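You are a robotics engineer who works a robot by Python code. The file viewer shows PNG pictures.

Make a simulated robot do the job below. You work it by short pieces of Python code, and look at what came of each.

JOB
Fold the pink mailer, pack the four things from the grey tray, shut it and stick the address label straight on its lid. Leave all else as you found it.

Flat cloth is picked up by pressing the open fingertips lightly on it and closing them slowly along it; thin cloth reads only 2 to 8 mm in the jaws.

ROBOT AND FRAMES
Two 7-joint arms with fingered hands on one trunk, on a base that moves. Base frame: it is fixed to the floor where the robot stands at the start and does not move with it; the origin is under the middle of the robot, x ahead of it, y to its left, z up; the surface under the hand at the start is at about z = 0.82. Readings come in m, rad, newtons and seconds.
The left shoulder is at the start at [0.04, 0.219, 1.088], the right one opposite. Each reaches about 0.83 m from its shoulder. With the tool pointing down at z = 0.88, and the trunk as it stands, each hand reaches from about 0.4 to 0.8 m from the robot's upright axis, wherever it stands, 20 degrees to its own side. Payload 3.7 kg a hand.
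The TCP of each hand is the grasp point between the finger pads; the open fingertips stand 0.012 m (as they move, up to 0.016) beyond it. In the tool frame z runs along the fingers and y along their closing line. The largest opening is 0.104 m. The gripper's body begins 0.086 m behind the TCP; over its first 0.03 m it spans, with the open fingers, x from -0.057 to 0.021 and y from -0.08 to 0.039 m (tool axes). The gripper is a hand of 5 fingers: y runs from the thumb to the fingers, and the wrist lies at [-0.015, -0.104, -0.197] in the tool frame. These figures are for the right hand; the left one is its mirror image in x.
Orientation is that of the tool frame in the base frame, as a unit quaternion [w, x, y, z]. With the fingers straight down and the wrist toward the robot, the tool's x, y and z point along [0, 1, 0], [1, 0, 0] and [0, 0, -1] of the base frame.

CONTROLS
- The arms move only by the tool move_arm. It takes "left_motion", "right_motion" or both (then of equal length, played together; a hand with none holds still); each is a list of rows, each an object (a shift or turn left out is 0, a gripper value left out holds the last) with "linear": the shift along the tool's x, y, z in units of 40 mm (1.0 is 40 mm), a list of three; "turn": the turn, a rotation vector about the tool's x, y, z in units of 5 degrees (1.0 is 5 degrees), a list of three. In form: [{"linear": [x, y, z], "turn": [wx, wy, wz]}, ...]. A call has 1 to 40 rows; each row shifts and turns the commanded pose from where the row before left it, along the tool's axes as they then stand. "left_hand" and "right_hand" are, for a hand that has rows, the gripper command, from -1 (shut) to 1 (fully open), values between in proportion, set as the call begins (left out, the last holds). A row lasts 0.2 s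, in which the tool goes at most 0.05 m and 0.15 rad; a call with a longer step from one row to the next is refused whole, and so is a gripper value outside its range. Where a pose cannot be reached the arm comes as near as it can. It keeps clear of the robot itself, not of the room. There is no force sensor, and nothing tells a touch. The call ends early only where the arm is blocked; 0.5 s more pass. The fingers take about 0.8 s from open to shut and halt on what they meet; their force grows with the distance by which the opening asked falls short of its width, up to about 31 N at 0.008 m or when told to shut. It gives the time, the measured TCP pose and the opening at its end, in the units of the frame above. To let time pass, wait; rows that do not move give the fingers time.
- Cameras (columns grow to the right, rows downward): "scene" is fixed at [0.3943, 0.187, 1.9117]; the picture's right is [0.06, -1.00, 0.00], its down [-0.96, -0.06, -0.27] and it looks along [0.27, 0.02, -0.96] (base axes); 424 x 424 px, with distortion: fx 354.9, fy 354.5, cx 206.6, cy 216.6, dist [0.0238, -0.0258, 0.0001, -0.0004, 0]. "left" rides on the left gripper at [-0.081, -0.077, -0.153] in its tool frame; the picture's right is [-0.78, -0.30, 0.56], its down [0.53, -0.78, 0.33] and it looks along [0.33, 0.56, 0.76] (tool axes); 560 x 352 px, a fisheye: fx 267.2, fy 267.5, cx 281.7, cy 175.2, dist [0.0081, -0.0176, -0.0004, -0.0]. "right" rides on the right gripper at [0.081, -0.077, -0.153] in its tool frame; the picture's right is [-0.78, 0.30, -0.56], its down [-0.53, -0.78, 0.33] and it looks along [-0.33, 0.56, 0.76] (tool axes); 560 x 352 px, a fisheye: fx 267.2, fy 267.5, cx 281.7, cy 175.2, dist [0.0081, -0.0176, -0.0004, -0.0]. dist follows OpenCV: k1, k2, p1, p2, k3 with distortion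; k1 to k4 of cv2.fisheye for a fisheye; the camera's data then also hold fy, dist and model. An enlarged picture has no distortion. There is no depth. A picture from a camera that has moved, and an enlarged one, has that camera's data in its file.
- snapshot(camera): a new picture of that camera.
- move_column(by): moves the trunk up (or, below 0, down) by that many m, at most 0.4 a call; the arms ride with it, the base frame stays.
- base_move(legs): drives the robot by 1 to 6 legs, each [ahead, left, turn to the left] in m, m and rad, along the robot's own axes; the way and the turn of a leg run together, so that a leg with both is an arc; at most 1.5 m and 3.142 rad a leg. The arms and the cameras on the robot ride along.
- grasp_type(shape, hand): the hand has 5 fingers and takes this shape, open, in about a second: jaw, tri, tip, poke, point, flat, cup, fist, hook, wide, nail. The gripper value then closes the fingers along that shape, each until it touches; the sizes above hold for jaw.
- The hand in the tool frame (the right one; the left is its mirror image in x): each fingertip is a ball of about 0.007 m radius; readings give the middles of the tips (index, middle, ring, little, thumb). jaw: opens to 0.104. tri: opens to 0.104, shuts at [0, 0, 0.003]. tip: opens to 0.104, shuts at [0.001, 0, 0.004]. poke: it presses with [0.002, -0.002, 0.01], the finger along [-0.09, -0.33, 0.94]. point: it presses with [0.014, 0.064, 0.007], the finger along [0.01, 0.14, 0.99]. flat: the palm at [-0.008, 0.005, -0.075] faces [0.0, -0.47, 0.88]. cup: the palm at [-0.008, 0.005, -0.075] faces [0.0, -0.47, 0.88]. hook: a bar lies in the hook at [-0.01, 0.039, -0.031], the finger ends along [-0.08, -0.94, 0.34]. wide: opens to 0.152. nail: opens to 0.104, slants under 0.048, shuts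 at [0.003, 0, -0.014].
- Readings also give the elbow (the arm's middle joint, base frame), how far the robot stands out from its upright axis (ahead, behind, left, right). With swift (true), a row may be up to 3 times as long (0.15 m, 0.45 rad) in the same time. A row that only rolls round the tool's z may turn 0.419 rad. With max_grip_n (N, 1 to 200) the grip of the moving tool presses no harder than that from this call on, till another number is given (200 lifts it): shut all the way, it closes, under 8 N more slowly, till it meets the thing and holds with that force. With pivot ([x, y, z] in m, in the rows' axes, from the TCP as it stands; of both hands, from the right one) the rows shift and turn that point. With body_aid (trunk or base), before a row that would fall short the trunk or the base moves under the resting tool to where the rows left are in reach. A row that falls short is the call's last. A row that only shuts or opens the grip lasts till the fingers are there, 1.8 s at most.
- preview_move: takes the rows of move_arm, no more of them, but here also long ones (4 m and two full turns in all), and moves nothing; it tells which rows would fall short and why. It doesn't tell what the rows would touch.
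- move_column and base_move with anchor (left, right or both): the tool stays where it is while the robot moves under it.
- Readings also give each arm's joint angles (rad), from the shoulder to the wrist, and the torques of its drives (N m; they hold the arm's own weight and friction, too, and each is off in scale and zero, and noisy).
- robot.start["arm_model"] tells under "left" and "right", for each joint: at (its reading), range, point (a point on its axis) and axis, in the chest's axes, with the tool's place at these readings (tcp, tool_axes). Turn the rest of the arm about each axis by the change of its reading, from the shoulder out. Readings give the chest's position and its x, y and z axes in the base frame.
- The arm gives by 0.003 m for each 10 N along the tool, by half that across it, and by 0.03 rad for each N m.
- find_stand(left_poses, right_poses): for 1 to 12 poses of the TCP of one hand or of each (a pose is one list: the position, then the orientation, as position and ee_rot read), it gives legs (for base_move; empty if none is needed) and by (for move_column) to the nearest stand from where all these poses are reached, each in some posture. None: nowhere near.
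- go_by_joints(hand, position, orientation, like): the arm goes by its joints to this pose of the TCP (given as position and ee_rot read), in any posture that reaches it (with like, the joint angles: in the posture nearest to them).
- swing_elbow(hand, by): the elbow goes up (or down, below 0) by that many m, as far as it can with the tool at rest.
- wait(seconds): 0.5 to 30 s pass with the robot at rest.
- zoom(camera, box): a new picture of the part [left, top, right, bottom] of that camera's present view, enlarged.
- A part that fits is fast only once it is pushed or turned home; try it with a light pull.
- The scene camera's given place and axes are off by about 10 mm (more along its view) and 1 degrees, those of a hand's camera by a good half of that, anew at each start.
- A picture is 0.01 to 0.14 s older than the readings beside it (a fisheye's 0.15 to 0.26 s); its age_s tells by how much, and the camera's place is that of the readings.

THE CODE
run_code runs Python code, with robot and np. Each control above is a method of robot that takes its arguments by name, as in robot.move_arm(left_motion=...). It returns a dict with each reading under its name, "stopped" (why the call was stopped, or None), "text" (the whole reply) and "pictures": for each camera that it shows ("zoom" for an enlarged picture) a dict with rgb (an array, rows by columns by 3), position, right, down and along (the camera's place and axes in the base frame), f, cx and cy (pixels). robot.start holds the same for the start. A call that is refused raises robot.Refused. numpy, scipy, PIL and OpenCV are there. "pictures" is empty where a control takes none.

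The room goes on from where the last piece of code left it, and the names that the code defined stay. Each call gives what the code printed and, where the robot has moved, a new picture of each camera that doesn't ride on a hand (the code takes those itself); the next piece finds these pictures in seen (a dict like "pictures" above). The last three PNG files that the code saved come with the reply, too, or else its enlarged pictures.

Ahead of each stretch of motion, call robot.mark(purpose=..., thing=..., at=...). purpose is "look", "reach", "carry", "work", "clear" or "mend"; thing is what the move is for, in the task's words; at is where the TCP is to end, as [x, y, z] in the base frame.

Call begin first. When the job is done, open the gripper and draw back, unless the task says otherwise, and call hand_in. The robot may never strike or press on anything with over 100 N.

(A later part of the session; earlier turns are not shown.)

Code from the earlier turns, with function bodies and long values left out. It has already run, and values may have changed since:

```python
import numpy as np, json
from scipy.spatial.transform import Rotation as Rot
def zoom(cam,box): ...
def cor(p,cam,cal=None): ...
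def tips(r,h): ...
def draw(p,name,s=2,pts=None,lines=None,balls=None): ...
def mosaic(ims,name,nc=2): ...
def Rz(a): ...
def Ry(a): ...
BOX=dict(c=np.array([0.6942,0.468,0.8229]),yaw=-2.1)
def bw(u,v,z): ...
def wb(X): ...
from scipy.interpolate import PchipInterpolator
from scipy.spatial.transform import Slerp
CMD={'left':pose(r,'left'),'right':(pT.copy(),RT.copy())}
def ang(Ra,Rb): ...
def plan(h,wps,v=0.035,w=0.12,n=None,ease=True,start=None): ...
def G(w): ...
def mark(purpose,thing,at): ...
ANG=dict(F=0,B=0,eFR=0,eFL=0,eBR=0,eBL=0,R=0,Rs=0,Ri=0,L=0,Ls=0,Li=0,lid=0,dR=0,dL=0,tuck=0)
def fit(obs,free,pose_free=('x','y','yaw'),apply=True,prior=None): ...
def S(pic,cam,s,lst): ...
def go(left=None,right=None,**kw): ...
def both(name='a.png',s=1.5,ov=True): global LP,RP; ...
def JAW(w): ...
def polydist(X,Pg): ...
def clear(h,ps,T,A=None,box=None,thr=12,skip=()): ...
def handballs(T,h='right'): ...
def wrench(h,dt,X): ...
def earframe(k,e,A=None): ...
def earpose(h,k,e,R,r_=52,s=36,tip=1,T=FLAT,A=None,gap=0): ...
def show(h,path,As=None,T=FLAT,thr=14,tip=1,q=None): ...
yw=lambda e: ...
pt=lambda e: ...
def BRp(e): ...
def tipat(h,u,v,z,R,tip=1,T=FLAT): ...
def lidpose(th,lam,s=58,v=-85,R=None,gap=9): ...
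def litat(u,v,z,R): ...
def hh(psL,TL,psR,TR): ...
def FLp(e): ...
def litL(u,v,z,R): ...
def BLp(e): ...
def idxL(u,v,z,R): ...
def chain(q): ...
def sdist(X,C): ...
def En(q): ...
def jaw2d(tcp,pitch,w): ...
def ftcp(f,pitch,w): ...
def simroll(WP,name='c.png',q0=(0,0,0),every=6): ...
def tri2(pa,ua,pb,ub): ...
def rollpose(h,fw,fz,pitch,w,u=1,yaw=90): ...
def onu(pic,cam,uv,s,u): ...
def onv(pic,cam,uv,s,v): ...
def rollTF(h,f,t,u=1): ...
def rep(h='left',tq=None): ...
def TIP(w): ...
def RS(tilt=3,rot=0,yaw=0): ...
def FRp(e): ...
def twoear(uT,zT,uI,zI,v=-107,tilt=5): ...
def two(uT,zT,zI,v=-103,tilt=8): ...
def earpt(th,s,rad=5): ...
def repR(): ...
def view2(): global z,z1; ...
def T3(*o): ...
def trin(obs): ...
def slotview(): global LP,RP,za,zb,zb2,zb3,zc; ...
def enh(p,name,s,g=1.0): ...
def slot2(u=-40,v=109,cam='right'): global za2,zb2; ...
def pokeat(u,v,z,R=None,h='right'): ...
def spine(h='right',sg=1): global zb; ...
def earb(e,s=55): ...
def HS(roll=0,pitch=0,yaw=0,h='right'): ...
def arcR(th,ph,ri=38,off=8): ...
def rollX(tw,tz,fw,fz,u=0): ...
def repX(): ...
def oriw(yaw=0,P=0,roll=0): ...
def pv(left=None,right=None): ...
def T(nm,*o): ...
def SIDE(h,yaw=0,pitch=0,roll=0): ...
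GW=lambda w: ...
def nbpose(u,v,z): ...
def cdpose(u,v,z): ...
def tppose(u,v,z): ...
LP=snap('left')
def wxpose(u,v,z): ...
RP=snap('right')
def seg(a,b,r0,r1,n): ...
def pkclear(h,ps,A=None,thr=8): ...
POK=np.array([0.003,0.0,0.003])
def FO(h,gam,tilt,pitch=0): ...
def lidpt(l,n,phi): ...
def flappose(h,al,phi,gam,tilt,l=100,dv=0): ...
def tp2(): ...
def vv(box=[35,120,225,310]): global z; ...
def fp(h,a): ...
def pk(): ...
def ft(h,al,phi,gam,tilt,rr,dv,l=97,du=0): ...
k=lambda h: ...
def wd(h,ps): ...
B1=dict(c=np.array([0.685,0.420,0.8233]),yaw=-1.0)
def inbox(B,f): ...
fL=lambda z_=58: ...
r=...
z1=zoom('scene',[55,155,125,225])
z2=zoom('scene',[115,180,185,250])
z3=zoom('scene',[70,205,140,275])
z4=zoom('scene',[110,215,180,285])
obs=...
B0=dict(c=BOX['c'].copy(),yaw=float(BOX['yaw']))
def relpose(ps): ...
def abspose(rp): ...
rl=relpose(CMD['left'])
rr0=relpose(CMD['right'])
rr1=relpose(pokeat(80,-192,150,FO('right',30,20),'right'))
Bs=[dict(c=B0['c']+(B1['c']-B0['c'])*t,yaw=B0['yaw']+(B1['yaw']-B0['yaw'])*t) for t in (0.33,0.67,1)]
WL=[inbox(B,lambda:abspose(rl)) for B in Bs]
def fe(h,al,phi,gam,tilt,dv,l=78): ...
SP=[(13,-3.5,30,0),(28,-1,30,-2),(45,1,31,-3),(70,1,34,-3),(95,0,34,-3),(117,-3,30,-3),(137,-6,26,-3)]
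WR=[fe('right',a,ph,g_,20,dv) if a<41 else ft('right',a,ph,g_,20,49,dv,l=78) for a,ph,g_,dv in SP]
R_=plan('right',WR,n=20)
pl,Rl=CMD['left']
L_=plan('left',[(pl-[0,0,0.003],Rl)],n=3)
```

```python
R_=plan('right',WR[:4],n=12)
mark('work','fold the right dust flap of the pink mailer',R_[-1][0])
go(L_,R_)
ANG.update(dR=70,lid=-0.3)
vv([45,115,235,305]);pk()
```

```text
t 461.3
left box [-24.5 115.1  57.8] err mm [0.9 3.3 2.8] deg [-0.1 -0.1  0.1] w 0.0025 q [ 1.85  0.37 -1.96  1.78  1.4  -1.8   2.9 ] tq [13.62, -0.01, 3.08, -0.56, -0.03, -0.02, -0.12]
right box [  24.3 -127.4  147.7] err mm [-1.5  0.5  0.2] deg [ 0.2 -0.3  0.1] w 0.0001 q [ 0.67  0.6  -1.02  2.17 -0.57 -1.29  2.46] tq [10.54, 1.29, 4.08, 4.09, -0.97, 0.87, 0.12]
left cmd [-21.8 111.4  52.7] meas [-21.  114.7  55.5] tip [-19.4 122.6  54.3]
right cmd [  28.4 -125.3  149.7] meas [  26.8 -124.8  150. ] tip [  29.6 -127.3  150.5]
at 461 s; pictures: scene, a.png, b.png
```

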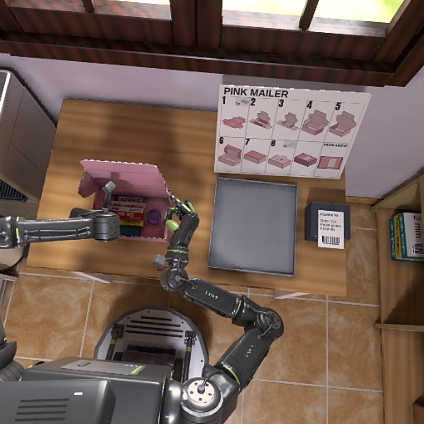

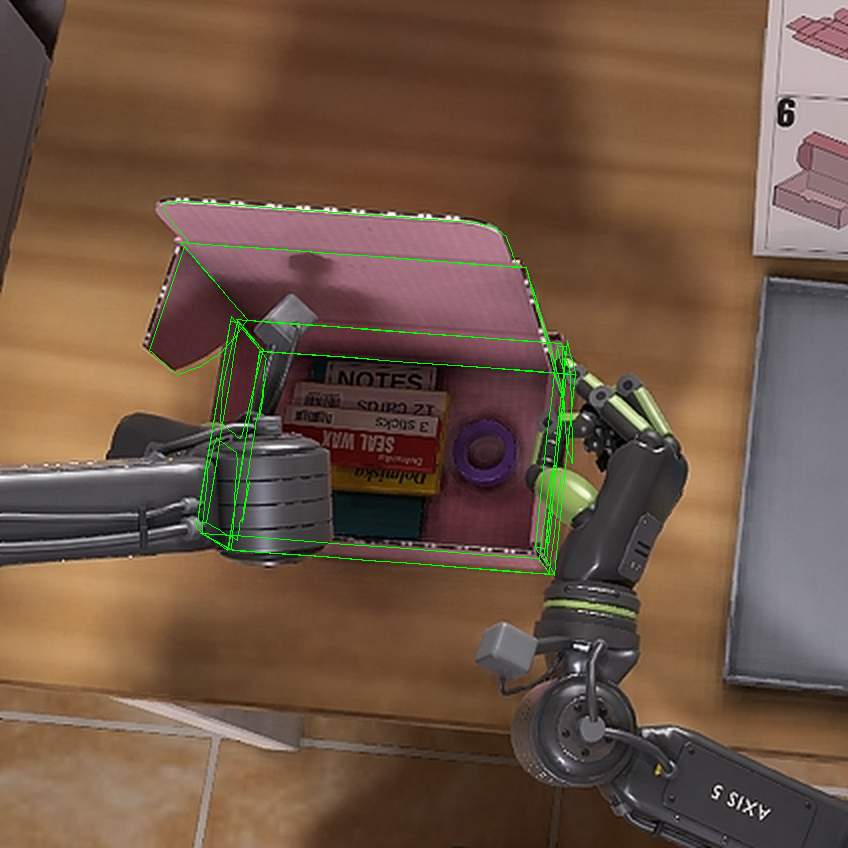

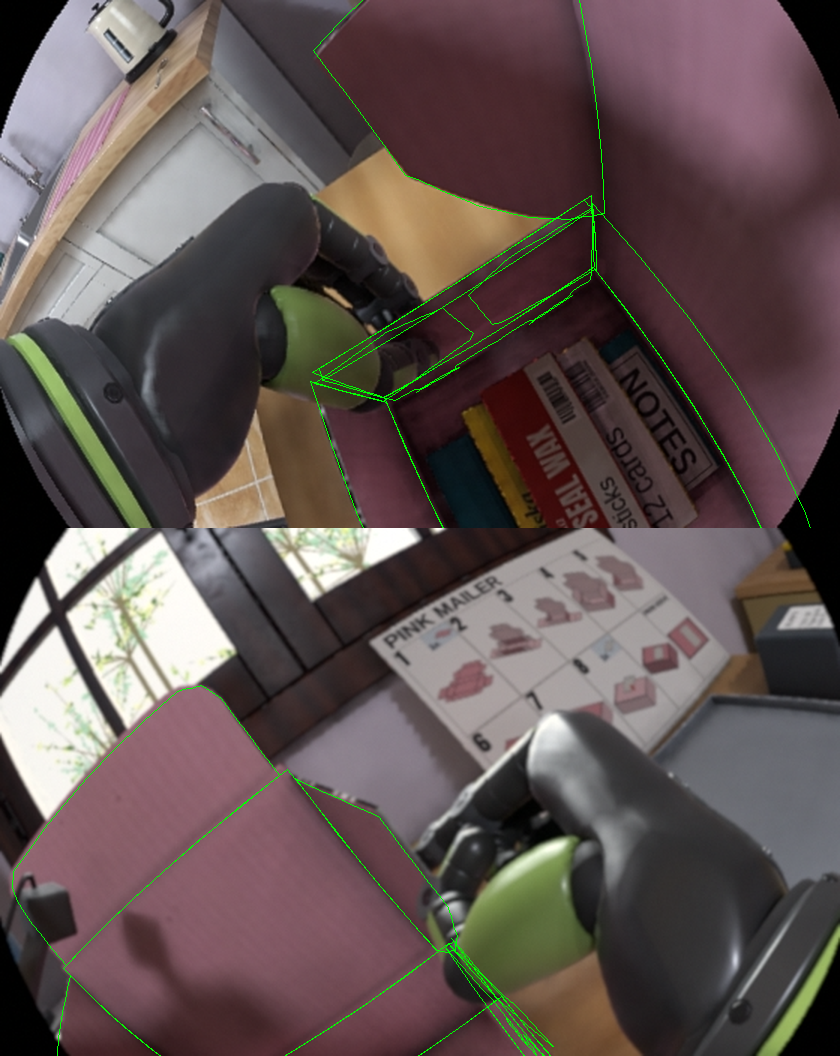

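```python
SP2=[(95,0,34,-6),(117,-3,30,-6),(138,-6,26,-6)]
WR2=[ft('right',a,ph,g_,20,48,dv,l=78) for a,ph,g_,dv in SP2]
R_=plan('right',WR2,n=9)
mark('work','fold the right dust flap of the pink mailer',R_[-1][0])
go(None,R_)
ANG.update(dR=136,lid=-7.3)
vv([45,115,235,305]);pk()
```

```text
t 464.4
left box [-24.5 115.5  57.8] err mm [0.9 3.7 2.8] deg [-0.1 -0.1  0.2] w 0.0026 q [ 1.85  0.37 -1.96  1.78  1.4  -1.8   2.9 ] tq [14.06, 0.25, 3.26, -0.47, -0.04, 0.16, -0.13]
right box [ 41.7 -69.3 151.9] err mm [0.  1.  0.3] deg [ 0.2 -0.1  0.1] w 0.0001 q [ 0.71  0.31 -1.09  1.98 -0.76 -1.45  2.42] tq [11.76, -0.92, 3.72, 3.6, -0.92, 0.75, 0.1]
left cmd [-21.8 111.4  52.7] meas [-21.  115.1  55.5] tip [-19.4 123.   54.3]
right cmd [ 44.4 -68.  154. ] meas [ 44.4 -67.  154.3] tip [ 44.9 -68.4 153.5]
at 465 s; pictures: scene, a.png, b.png
```

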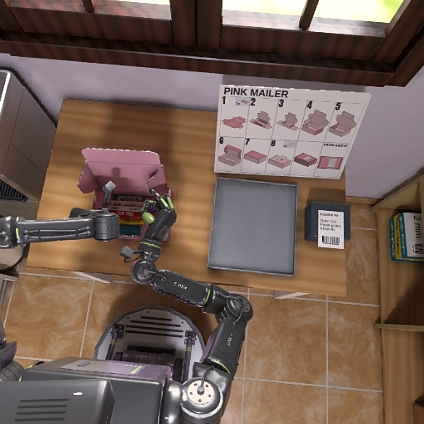

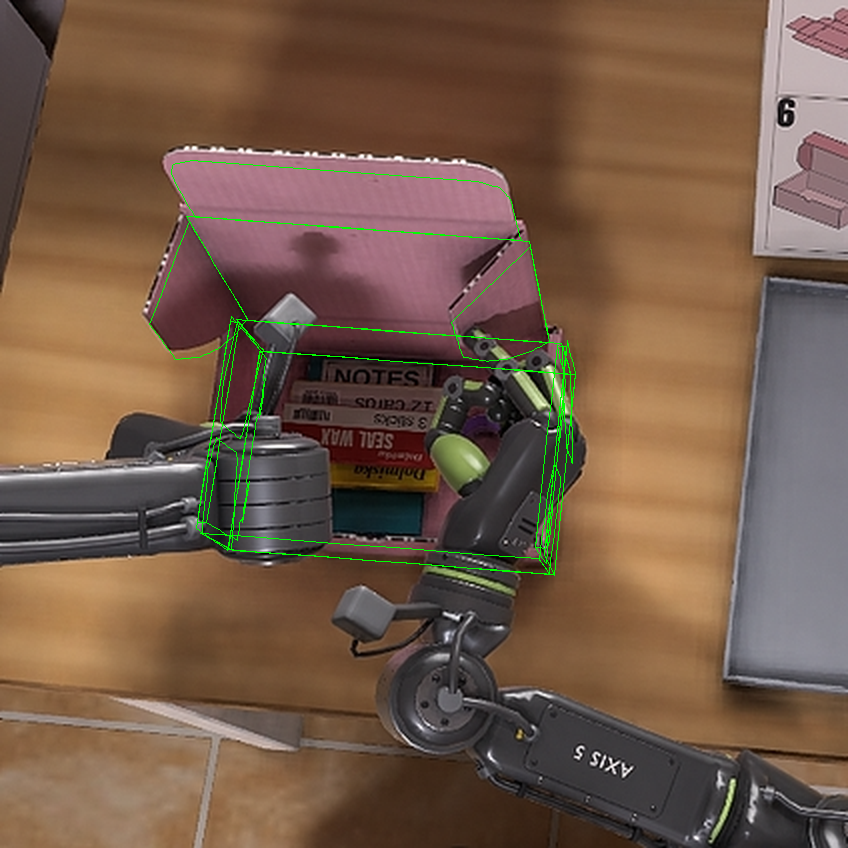

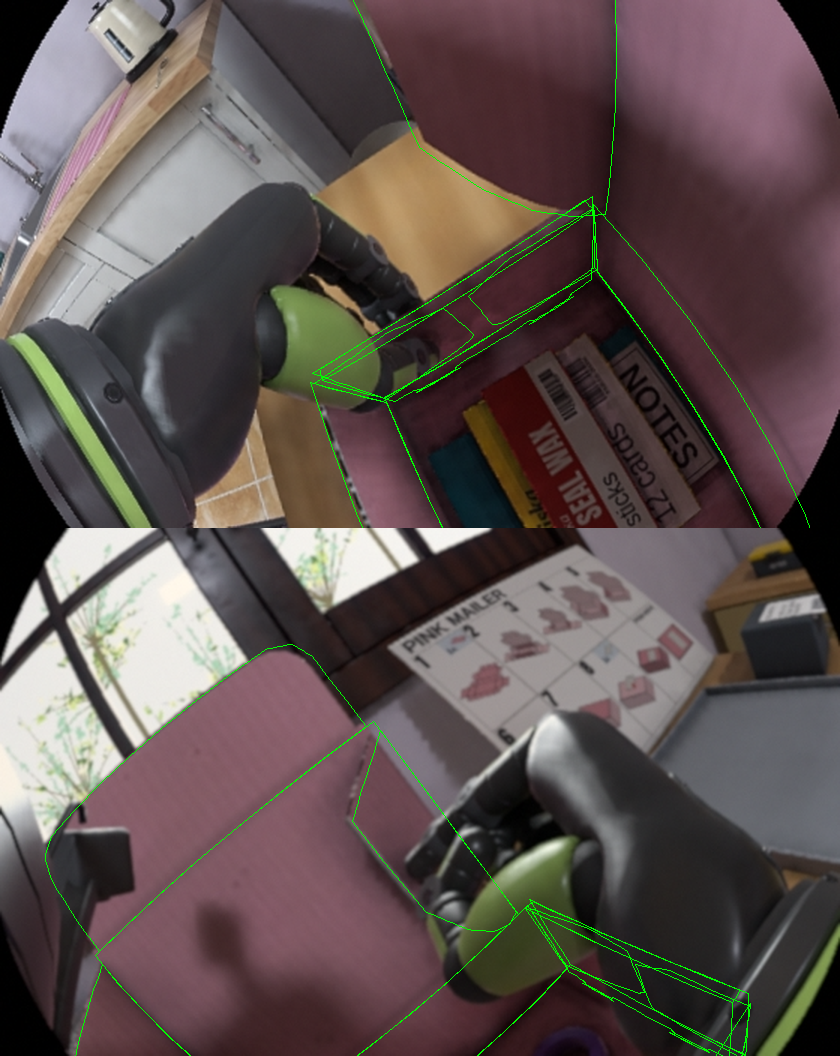

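```python
z1=zoom('scene',[70,140,140,210]);z2=zoom('scene',[120,140,190,210])
ims=[draw(cor(p,'scene'),'a.png',1.25) for p in (z1,z2)]
mosaic(ims,'a.png',2)
both('b.png',1.5,False)
```

```text
at 465 s; pictures: a.png, b.png
```

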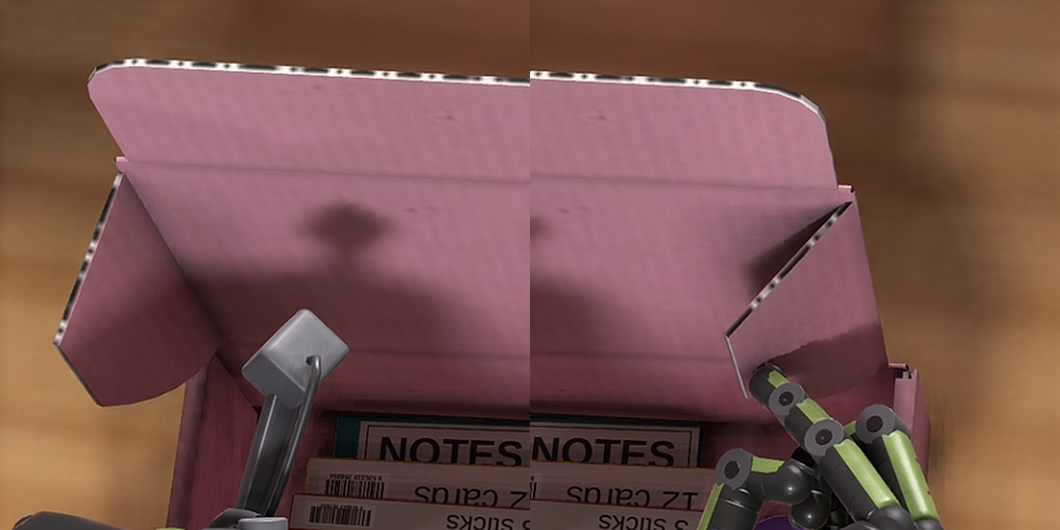

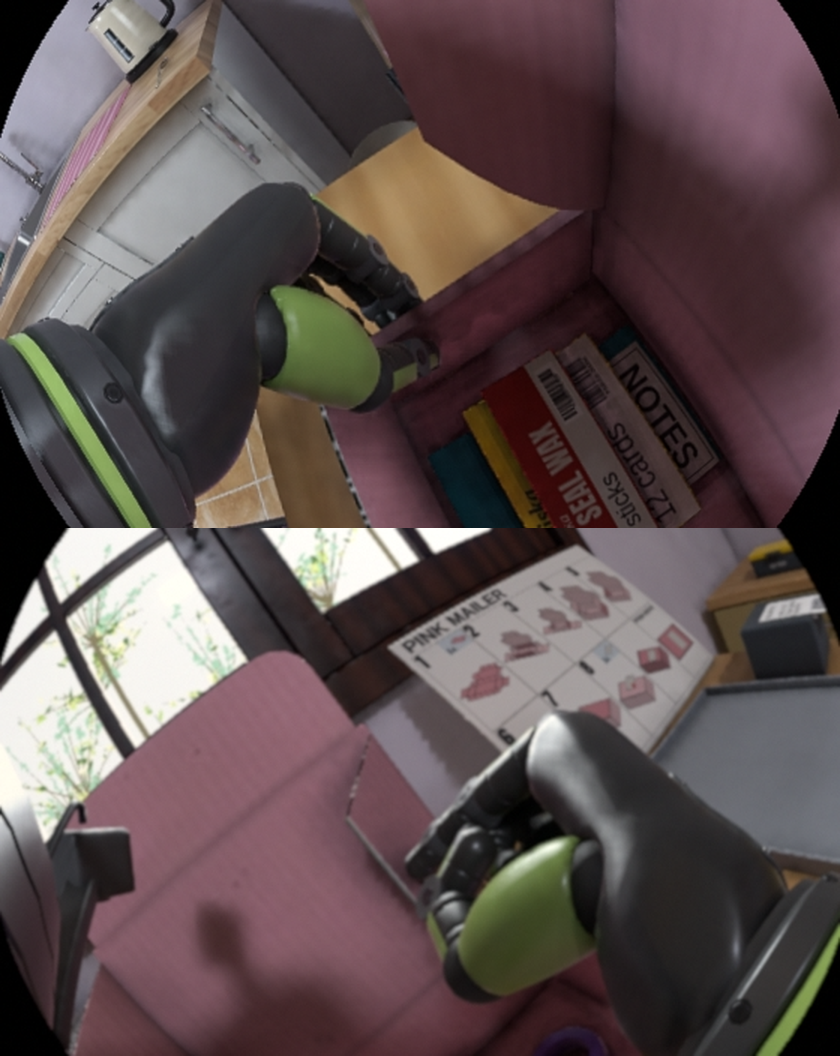

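```python
obs=S(z1,'scene',1.25,[((117,158),'lid',2),((56,343),'dL',5),((100,405),'dL',4)])+S(z2,'scene',1.25,[((852-530,187),'lid',1),((726-530,335),'dR',5),((747-530,396),'dR',4),((905-530,367),'B',1)])
obs+=S(LP,'left',1.5,[((422,138),'dL',4)])+S(RP,'right',1.5,[((366,725-528),'lid',1),((347,819-528),'dR',5),((96,949-528),'lid',2)])
fit(obs,['lid','dR','dL'])
pk()
```

```text
{'lid': -8.1, 'dR': 133.9, 'dL': 71.4} {'c': array([0.6923, 0.4217, 0.8233]), 'yaw': np.float64(0.4593739446895486)} rms 1.85
left cmd [-26.3 110.3  52.7] meas [-25.3 114.   55.5] tip [-23.5 121.9  54.3]
right cmd [ 35.4 -70.7 154. ] meas [ 35.4 -69.7 154.3] tip [ 35.9 -71.1 153.5]
at 465 s; pictures: none, as the robot has not moved
```

```python
def TD(yaw,pitch,roll=0):
    R=Rz(yaw)@Ry(pitch)@np.c_[[0,1.,0],[0,0,1.],[1.,0,0]]@Rz(roll)
    return Rz(BOX['yaw'])@R
print(np.round(TD(0,90),2))
def tk(phi,tau,rr,v,R,off=7.5,du=0,dz=0):
    t=np.radians(tau);u,z_=lidpt(144.3+rr*np.cos(t)+off*np.sin(t),rr*np.sin(t)-off*np.cos(t),phi)
    return pokeat(u+du,v,z_+dz,R,'right')
def AT(phi,tau): return dict(lid=phi-1.3,tuck=tau,dR=68,dL=72)
VR=-25
for yw,pt in ((15,90),(25,85),(25,78),(35,80)):
    rel=[ft('right',112,-5,32,24,50,0,l=82),pokeat(12,-128,170,FO('right',34,35,12),'right')]
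    mid=pokeat(25,-120,275,TD(yw+5,pt-30,-25),'right')
    top=tk(-5,0,95,VR-10,TD(yw,pt),off=16)
    T=[tk(-5,0,54,VR,TD(yw,pt),off=14)]+[tk(ph,ta,rr,VR,TD(yw,p_)) for ph,ta,rr,p_ in((-2,0,54,pt),(-1,30,52,pt),(0,60,51,pt-3),(0,100,50,pt-10),(30,95,50,62),(62,106,48,45))]
    P=plan('right',rel+[mid,top]+T,w=0.14,v=0.045,ease=False)
    print(yw,pt,len(P),pv(None,P[:40])[:200]);print('   ',pkclear('right',T[0],AT(-5,0),14),'|',pkclear('right',T[1],AT(-2,0),14),'|',pkclear('right',T[-1],AT(62,106),20))
```

```text
[[-0.01  1.    0.  ]
 [ 1.    0.01  0.  ]
 [ 0.    0.   -1.  ]]
15 90 28 right hand would fall short: row 26, 27, 28 (row 26: the arm would meet the other arm; short by 0.024 m and 0.105 rad; another posture of the arm reaches the last pose; with body_aid the robot looks f
    tuck/th:5 tuck/idxT:6 tuck/idx:9 | tuck/idxT:0 tuck/idx:4 tuck/th:10 | tuck/idxT:0 tuck/idx:9 lid/mid:10 tuck/mid:10 lid/ring:15 tuck/ring:15 F/idxT:16
25 85 28 right hand would fall short: row 27 (row 27: the arm would meet the other arm; short by 0.028 m and 0.105 rad; another posture of the arm reaches the last pose; with body_aid the robot looks for a pla
    tuck/idxT:6 tuck/th:6 tuck/idx:8 | tuck/idxT:0 tuck/idx:2 tuck/th:11 | tuck/idxT:0 lid/mid:8 tuck/idx:8 tuck/mid:8 lid/ring:10 tuck/ring:10 F/idxT:16 lid/lit:16 tuck/lit:16
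25 78 28 right hand would fall short: row 27 (row 27: the arm would meet the other arm; short by 0.028 m and 0.105 rad; another posture of the arm reaches the last pose; with body_aid the robot looks for a pla
    tuck/idx:6 tuck/idxT:6 tuck/th:6 | tuck/idxT:0 tuck/idx:1 tuck/th:12 tuck/mid:14 | tuck/idxT:0 lid/mid:8 tuck/idx:8 tuck/mid:8 lid/ring:10 tuck/ring:10 F/idxT:16 lid/lit:16 tuck/lit:16
35 80 29 every row is in reach
    tuck/idx:6 tuck/idxT:6 tuck/th:6 | tuck/idxT:0 tuck/idx:1 tuck/th:12 | tuck/idxT:0 lid/ring:4 tuck/ring:4 lid/mid:5 tuck/mid:5 lid/lit:7 tuck/lit:7 tuck/idx:8 F/idxT:16
at 465 s; pictures: scene
```

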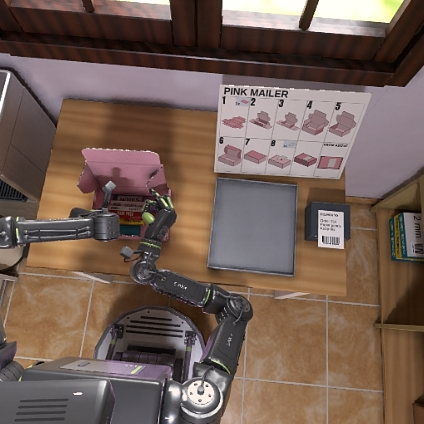

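```python
YW=18
rel=[ft('right',112,-5,30,24,50,0,l=80),pokeat(10,-122,165,FO('right',32,35,10),'right')]
mid=pokeat(20,-115,270,TD(YW+8,58,-25),'right')
top=tk(-5,0,100,VR-8,TD(YW,87),off=18)
R_=plan('right',rel+[mid,top],w=0.14,v=0.04)
for p in R_: print(np.round(wb(p[0]+p[1]@POK)),pkclear('right',p,{**AT(-5,0),'dR':68},25))
print(len(R_),pv(None,R_))
for gm,tl,pt in ((30,0,8),(30,15,8),(40,10,8),(45,15,12)):
    Rb=FO('left',gm,tl,pt);T_=JAW(0.02)
    it=T_[0]*[-1,1,1]
    u,z_=lidpt(105,8,0);bk=(bw(u,5,z_)-Rb@it,Rb)
    up=(CMD['left'][0]+[-0.004,0,0.052],CMD['left'][1]);m1=(bw(-20,85,140),FO('left',gm*0.6,tl*0.5,48));m2=(bk[0]-bw(38,0,0)+bw(0,0,0),FO('left',gm,tl,pt+6))
    L_=plan('left',[up,m1,m2,bk],w=0.14)
    print(gm,tl,pt,len(L_),np.round(wb(bk[0])),clear('left',bk,T_,AT(0,100),thr=22),'|',pv(L_,None)[:170])
```

```text
[ 35. -78. 155.] dR/mid:1 dR/ring:7 dR/idx:19 dR/lit:23
[ 33. -88. 156.] dR/mid:1 dR/ring:9 dR/idx:11 dR/lit:24
[ 29. -99. 158.] dR/mid:5 dR/idx:8 dR/ring:15 dR/idxT:17 dR/th:24
[  20. -112.  160.] dR/idx:7 dR/idxT:9 dR/mid:17
[  11. -121.  164.] dR/idxT:6 dR/idx:13
[  10. -122.  169.] dR/idxT:7 dR/idx:14
[  10. -121.  175.] dR/idxT:8 dR/idx:14
[  10. -121.  183.] dR/idxT:9 dR/idx:14
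[  10. -120.  191.] dR/idxT:9 dR/idx:16
[  11. -120.  200.] dR/idxT:11 dR/idx:21
[  11. -119.  210.] dR/idxT:17
[  12. -119.  220.] dR/idxT:25
[  13. -118.  230.] 
[  14. -118.  240.] 
[  16. -117.  250.] 
[  18. -116.  259.] 
[  19. -115.  268.] 
[  24. -112.  276.] 
[  35. -103.  284.] 
[ 51. -89. 292.] 
[ 69. -72. 299.] tuck/idxT:21
[ 86. -57. 305.] tuck/idxT:16
[ 98. -46. 309.] tuck/idxT:20
[108. -38. 313.] 
[113. -33. 314.] 
25 every row is in reach
30 0 8 14 [ 53.  -7. 172.] lid/idxT:0 tuck/idx:6 | left hand would fall short: row 9 (row 9: joint 6, 7 at its end (1 is at the shoulder); short by 0.018 m and 0.087 rad; another posture of the arm reaches the last pose; 
30 15 8 14 [ 53.  -6. 169.] tuck/idx:-6 lid/idxT:0 | left hand would fall short: row 8 (row 8: joint 6, 7 at its end (1 is at the shoulder); short by 0.018 m and 0.122 rad; another posture of the arm reaches the last pose; 
40 10 8 14 [ 51.  -4. 170.] tuck/idx:-6 lid/mid:-1 | every row is in reach
45 15 12 14 [ 50.  -2. 170.] tuck/idx:-10 lid/mid:-3 | every row is in reach
at 465 s; pictures: scene
```

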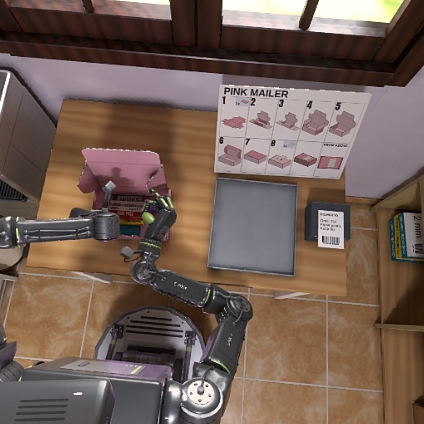

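```python
def pplan(h,pts,R1,n,t0=0.0,t1=1.0,start=None,k=None):
    """positions of a tool point through pts (eased), orientation by one direct turn between fractions t0..t1"""
    p0,R0=start or CMD[h];k=np.zeros(3) if k is None else k
    W=np.array([p0+R0@k]+list(pts));d=np.r_[0,np.cumsum(np.linalg.norm(np.diff(W,axis=0),axis=1))]
    tt=np.linspace(0,1,401);vel=np.minimum(1,np.minimum(tt,1-tt)/0.2+0.2);cs=np.r_[0,np.cumsum((vel[1:]+vel[:-1])/2)];cs/=cs[-1]
    t=np.arange(1,n+1)/n;P=PchipInterpolator(d,W)(np.interp(t,tt,cs)*d[-1])
    Rs=Slerp([0,1],Rot.from_matrix([R0,R1]))(np.clip((t-t0)/(t1-t0),0,1)).as_matrix()
    return [(p-R@k,R) for p,R in zip(P,Rs)]
VR=-12
top=tk(-5,0,100,VR-8,TD(YW,87),off=18)
print(ang(CMD['right'][1],top[1]))
R_=pplan('right',[bw(20,-92,155),bw(6,-122,168),bw(8,-120,240),bw(45,-85,305),top[0]+top[1]@POK],top[1],15,0.12,1.0,k=POK)
for i,p in enumerate(R_): print(np.round(wb(p[0]+p[1]@POK)),pkclear('right',p,{**AT(-5,0),'dR':[128,112,90,75][i] if i<4 else 68},20))
print(pv(None,R_))
for gm,tl,pt,vl in ((36,0,2,15),(40,0,0,15),(40,-6,4,15),(45,0,0,15),(34,0,0,25)):
    Rb=FO('left',gm,tl,pt);T_=JAW(0.02)
    it=T_[0]*[-1,1,1]
    u,z_=lidpt(103,8,0);bk=(bw(u,vl,z_)-Rb@it,Rb)
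    L_=pplan('left',[CMD['left'][0]+[-0.004,0,0.052],bw(-15,80,145),bk[0]-bw(36,0,0)+bw(0,0,0),bk[0]],Rb,14,0.2,1.0)
    print(gm,tl,pt,np.round(wb(bk[0])),clear('left',bk,T_,AT(0,100),thr=22),'|',pv(L_,None)[:170])
```

```text
1.7357348977289282
[ 30. -78. 154.] dR/idxT:2 dR/idx:16
[ 20. -91. 155.] dR/idxT:2 dR/idx:15
[   9. -115.  161.] dR/idxT:6 dR/idx:19
[   6. -122.  175.] dR/idxT:7 dR/idx:18
[   6. -122.  198.] dR/idxT:13
[   7. -121.  226.] 
[   9. -119.  249.] 
[  17. -111.  272.] 
[ 30. -99. 293.] 
[ 44. -86. 305.] 
[ 58. -73. 309.] 
[ 74. -57. 312.] 
[ 92. -40. 314.] 
[105. -27. 314.] 
[113. -20. 314.] 
every row is in reach
36 0 2 [ 52.   4. 170.] lid/mid:-2 tuck/idx:14 | every row is in reach
40 0 0 [ 52.   4. 169.] lid/mid:-3 tuck/idx:17 | every row is in reach
40 -6 4 [ 51.   4. 171.] lid/mid:-2 tuck/th:13 | every row is in reach
45 0 0 [ 51.   6. 169.] lid/mid:-5 tuck/idx:17 | every row is in reach
34 0 0 [ 53.  13. 169.] lid/mid:-2 tuck/th:16 | every row is in reach
at 465 s; pictures: scene
```

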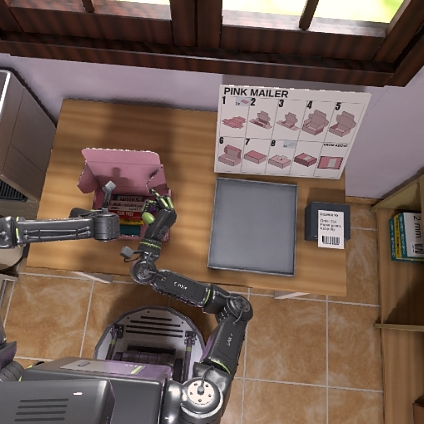

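```python
mark('reach','tuck flap of the pink mailer',top[0])
go(None,R_)
ANG.update(dR=68,lid=-5)
vv([45,115,235,305])
```

```text
t 468.2
left box [-28.3 114.4  57.6] err mm [1.5 3.6 2.6] deg [-0.1 -0.2  0.1] w 0.0015 q [ 1.85  0.37 -1.96  1.78  1.4  -1.8   2.9 ] tq [13.43, 0.12, 2.83, -0.04, 0.16, -0.07, -0.19]
right box [113.5 -20.6 318.5] err mm [0.1 2.3 1.2] deg [ 0.  -0.1  0.2] w 0.0001 q [ 1.84 -0.02 -1.03  0.76  1.09 -1.48  0.36] tq [17.47, 1.92, 3.52, 1.31, -0.41, 0.79, 0.21]
at 468 s; pictures: scene, a.png, b.png
```

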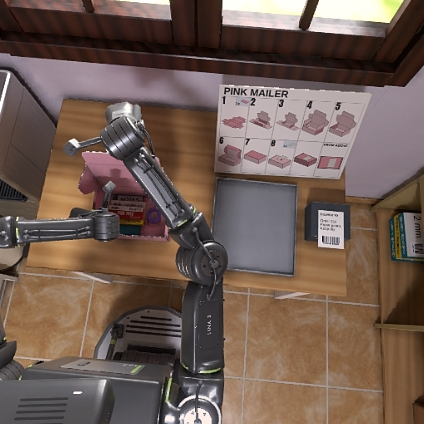

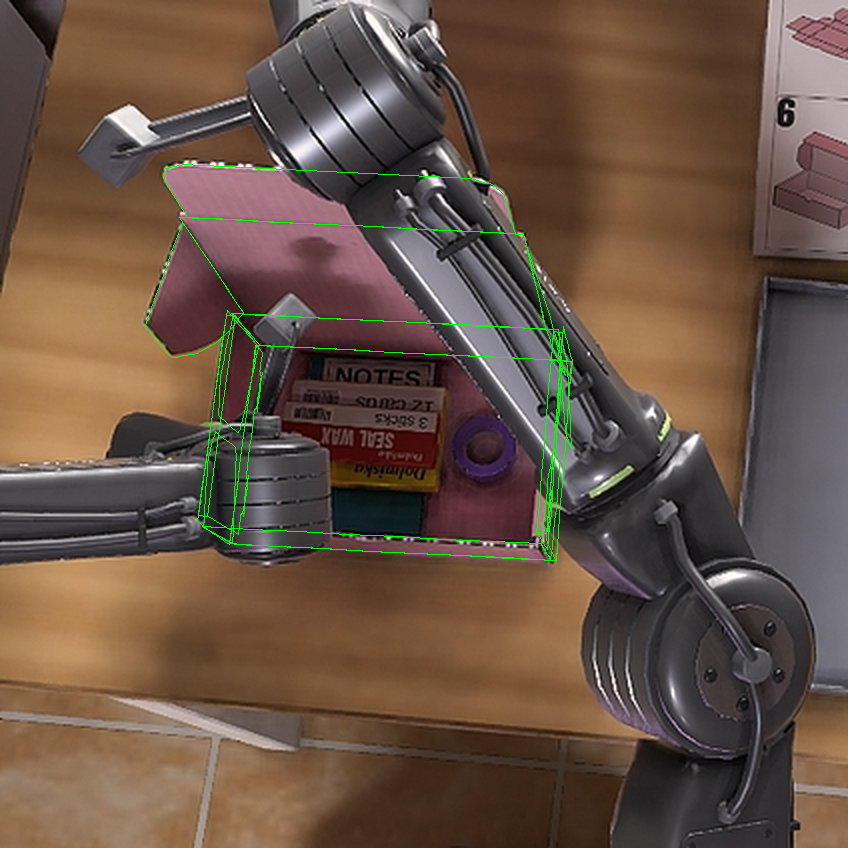

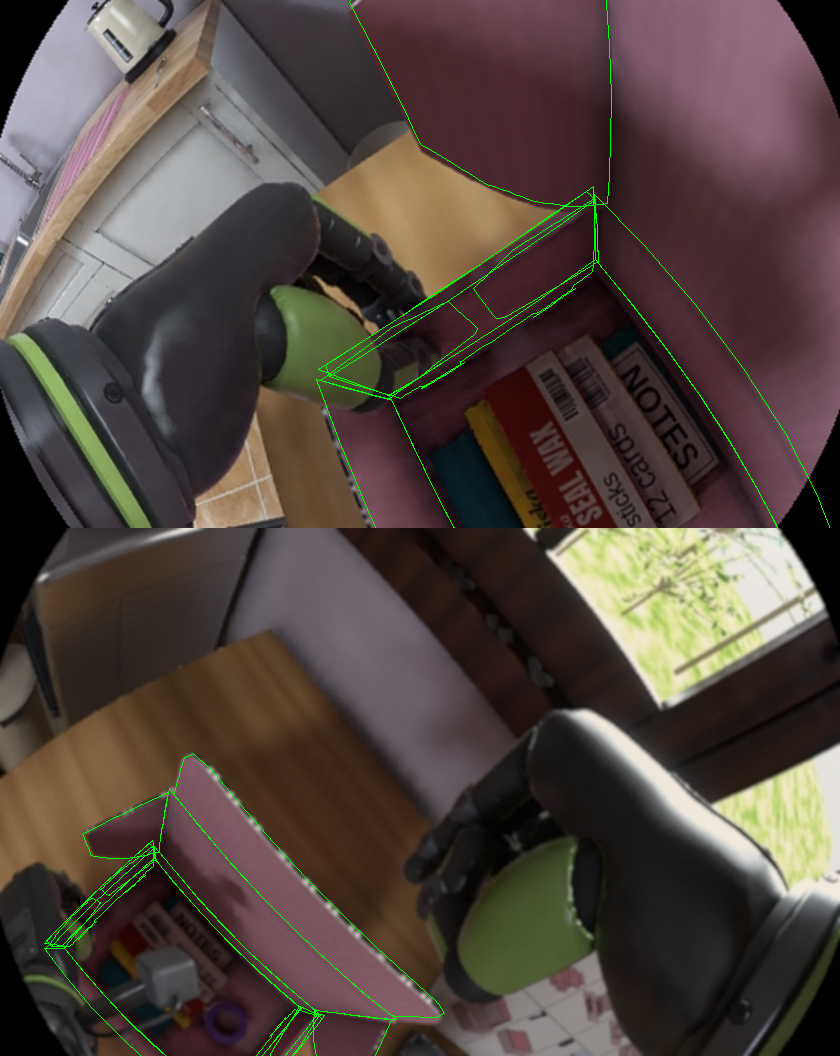

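```python
BOX['c']=BOX['c']+np.array([-0.002,0.001,0])
Rb=FO('left',34,0,1);T_=JAW(0.024);it=T_[0]*[-1,1,1]
u,z_=lidpt(103,9,0);bk=(bw(u,20,z_)-Rb@it,Rb)
L_=[CMD['left']]+pplan('left',[CMD['left'][0]+[-0.003,0.002,0.050],bw(-20,85,140),bk[0]-bw(34,0,0)+bw(0,0,0),bk[0]],Rb,14,0.24,0.95)
for p in L_: print(np.round(wb(p[0])),clear('left',p,T_,AT(-3.7,0),thr=14))
t0=tk(-3.7,0,54,VR,TD(YW,87),off=14)
R_=[CMD['right']]*8+plan('right',[t0],n=7)
print([pkclear('right',p,AT(-3.7,0),10) for p in R_[8:]])
print(pv(L_,R_),max(ang(a[1],b[1]) for a,b in zip(L_,L_[1:])))
```

```text
[-28. 110.  55.] eFL/idxT:2 L/idxT:3 Li/idxT:9
[-29. 111.  63.] L/idxT:3 eFL/idxT:3 Ls/idxT:9 Li/idxT:10
[-30. 111.  77.] L/idxT:4 Ls/idxT:4 eFL/midT:7 Li/idxT:11
[-31. 112.  94.] L/midT:13 Ls/midT:13
[-30. 111. 110.] 
[-27. 101. 126.] 
[-21.  87. 138.] 
[-16.  72. 147.] 
[-10.  52. 155.] 
[ -3.  32. 162.] 
[  4.  15. 167.] 
[ 14.   7. 169.] 
[ 28.   6. 170.] 
[ 43.   6. 170.] lid/mid:14
[ 51.   6. 170.] lid/mid:5
['', '', '', '', 'tuck/idxT:9', 'tuck/idxT:7 tuck/th:8', 'tuck/th:5 tuck/idxT:6 tuck/idx:9']
every row is in reach 0.1417386587419085
at 468 s; pictures: scene
```

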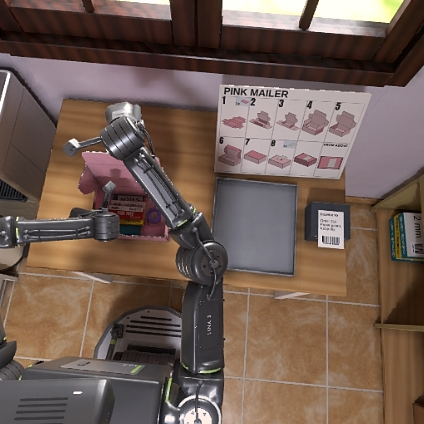

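```python
T_=JAW(0.03);it=T_[0]*[-1,1,1]
u,z_=lidpt(103,9,0);bk=(bw(u,22,z_)-Rb@it,Rb)
s0=(CMD['left'][0]+[0,0.002,0.002],CMD['left'][1])
L_=[s0]+pplan('left',[s0[0]+[-0.003,0.001,0.050],bw(-20,85,140),bk[0]-bw(34,0,0)+bw(0,0,0),bk[0]],Rb,14,0.24,0.95,start=s0)
mark('reach','lid and tuck flap of the pink mailer',bk[0])
go(L_,R_,lg=G(0.03),max_grip_n=200)
vv([45,115,235,305]);pk()
print(np.round([wb(x) for x in np.array(tips(r,'left'))]).tolist())
```

```text
t 472.3
left box [ 49.5   7.5 168.7] err mm [ 0.6  1.6 -0.8] deg [-0.  -0.2 -0.3] w 0.0277 q [ 1.08  0.49 -1.4   2.03 -0.41 -1.56  3.01] tq [14.79, -0.07, 4.2, 2.22, -1.0, 0.19, -0.17]
right box [ 98.4 -13.3 273.8] err mm [-2.5  1.6  1.3] deg [ 0.  -0.1  0.2] w 0.0001 q [ 1.73  0.07 -1.08  1.03  1.07 -1.48  0.52] tq [17.23, 1.46, 4.84, 0.9, -0.47, 0.58, 0.21]
left cmd [ 51.4   4.2 172.5] meas [ 52.    5.7 171.7] tip [ 65.   23.  174.6]
right cmd [100.1 -12.  269.5] meas [ 97.7 -10.4 270.8] tip [ 97.8 -11.3 270.3]
[[65.0, 23.0, 175.0], [65.0, 24.0, 158.0], [62.0, 26.0, 142.0], [52.0, 34.0, 126.0], [39.0, -13.0, 168.0]]
at 472 s; pictures: scene, a.png, b.png
```

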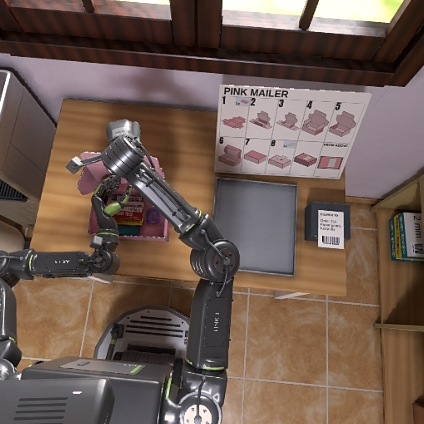

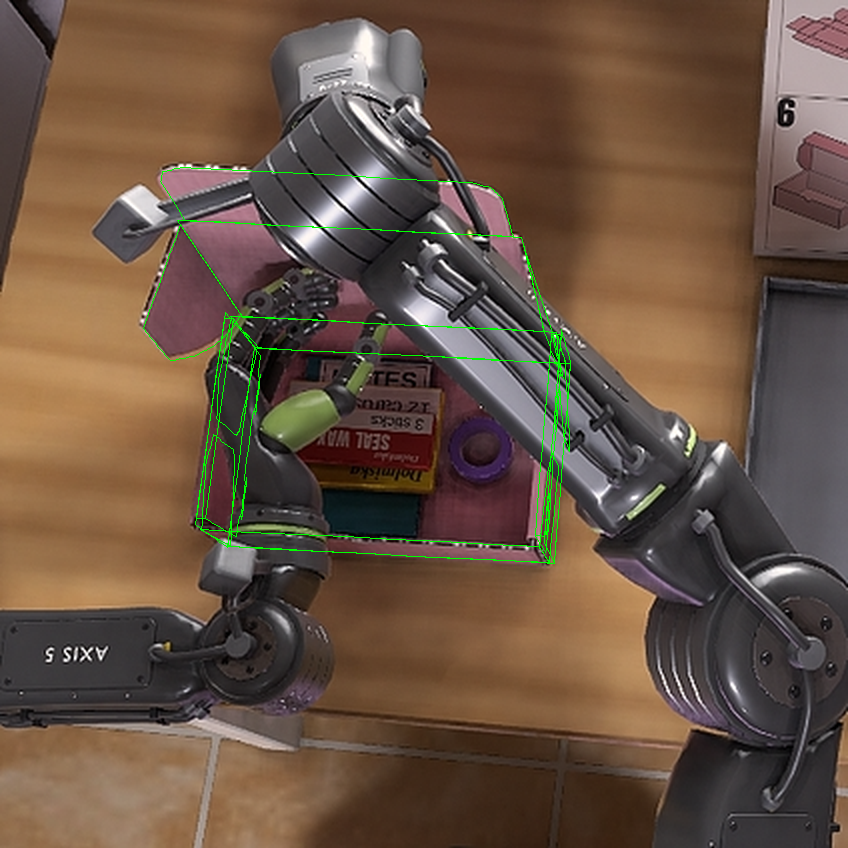

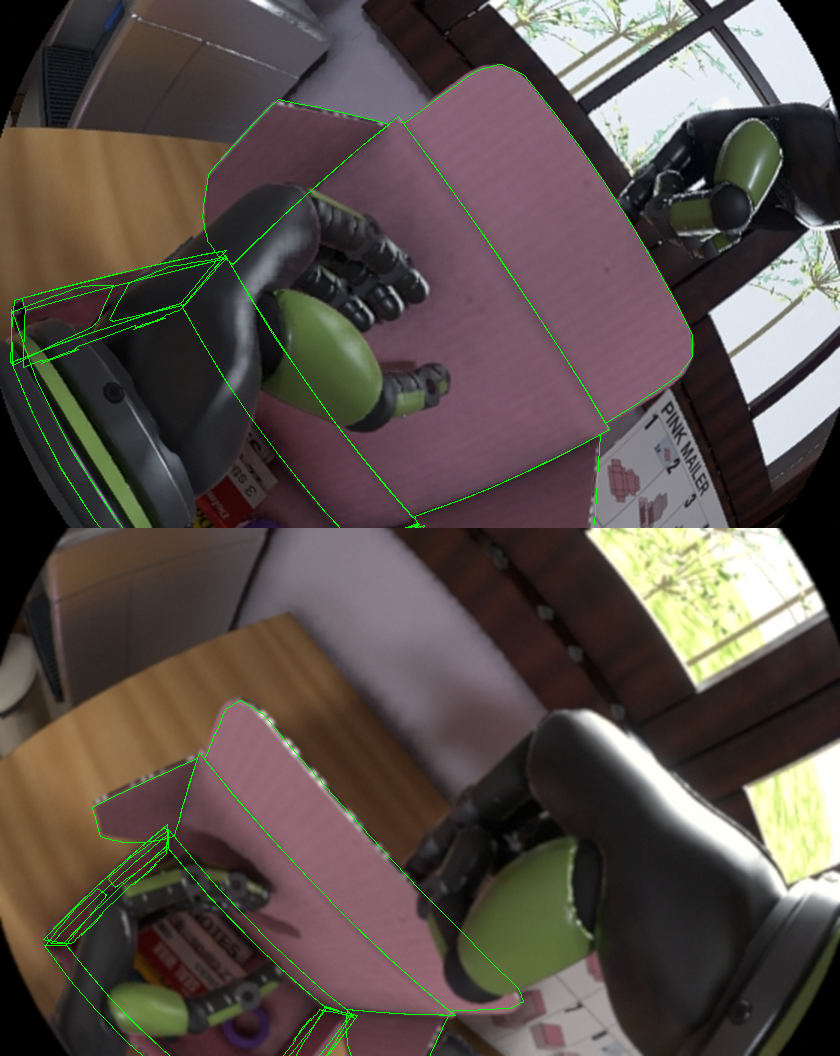

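```python
VR=12
T=[tk(-3,0,54,3,TD(YW,87),off=9),tk(0,6,53,VR,TD(YW,87),off=6.5),tk(1,32,52,VR,TD(YW,87),off=6),tk(2,62,51,VR,TD(YW,85),off=5.5)]
R_=plan('right',T,n=11)
print(pv(None,R_+plan('right',[tk(2,82,51,VR,TD(YW,81)),tk(2,102,50,VR,TD(YW,76))],start=T[-1],n=6)))
mark('work','fold the tuck flap of the pink mailer',T[-1][0])
go(None,R_)
ANG.update(tuck=60,lid=0)
vv([45,115,235,305]);pk()
```

```text
every row is in reach
t 474.9
left box [ 47.1   6.3 168.1] err mm [-1.8  0.4 -1.4] deg [-0.1  0.1 -0.3] w 0.0284 q [ 1.07  0.49 -1.4   2.03 -0.41 -1.57  3.01] tq [16.96, 1.1, 5.45, 1.17, -1.44, -0.16, -0.05]
right box [ 25.   10.4 250.1] err mm [-0.5  1.4  3.1] deg [ 0.  -0.3  0.1] w 0.0001 q [ 1.64  0.16 -1.09  1.48  1.01 -1.59  0.82] tq [13.99, -0.09, 4.16, 0.34, 0.17, -0.26, 0.0]
left cmd [ 51.4   4.2 172.5] meas [ 49.6   4.6 171. ] tip [ 61.9  20.4 173.9]
right cmd [ 24.9  12.  244. ] meas [ 24.4  13.4 247.1] tip [ 24.5  12.1 247.3]
at 475 s; pictures: scene, a.png, b.png
```

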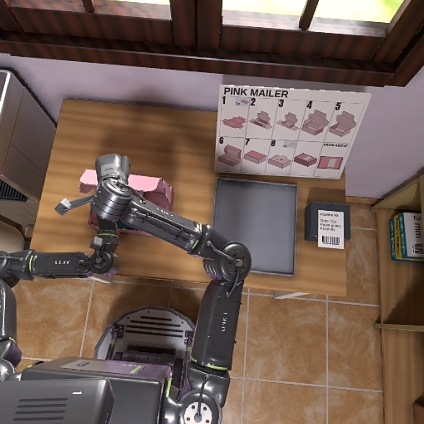

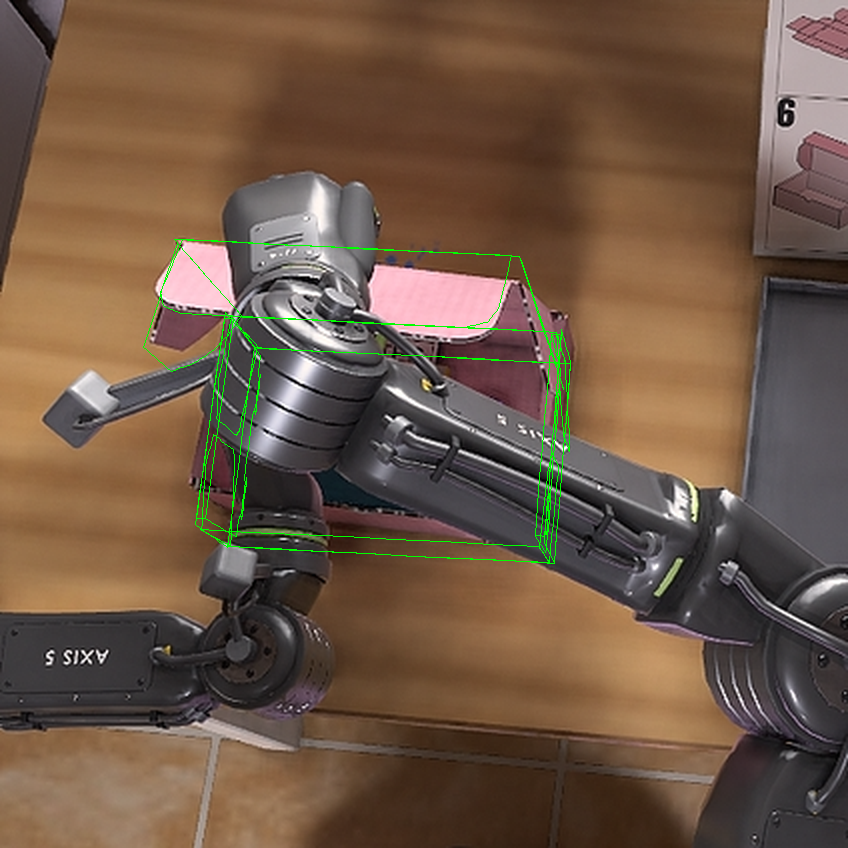

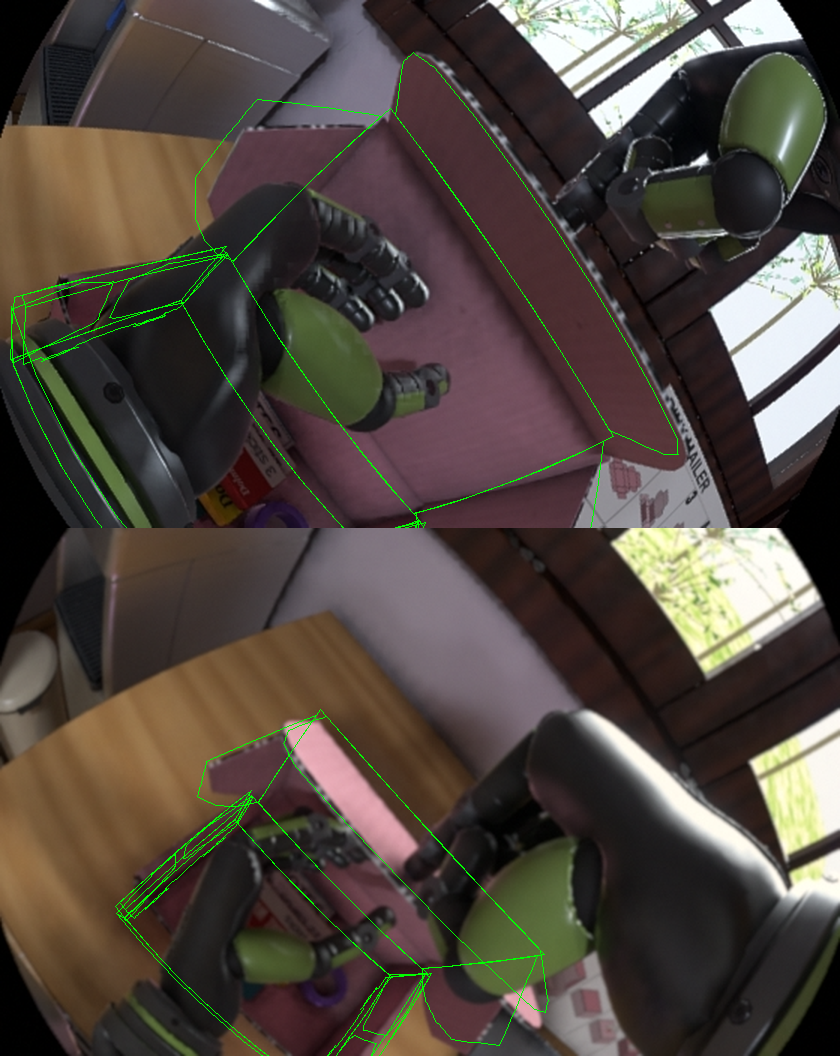

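```python
z1=zoom('scene',[70,160,140,230]);z2=zoom('scene',[125,160,195,230])
ims=[draw(cor(p,'scene'),'a.png',1.25) for p in (z1,z2)]
mosaic(ims,'a.png',2)
both('b.png',1.5,False)
```

```text
at 475 s; pictures: a.png, b.png
```

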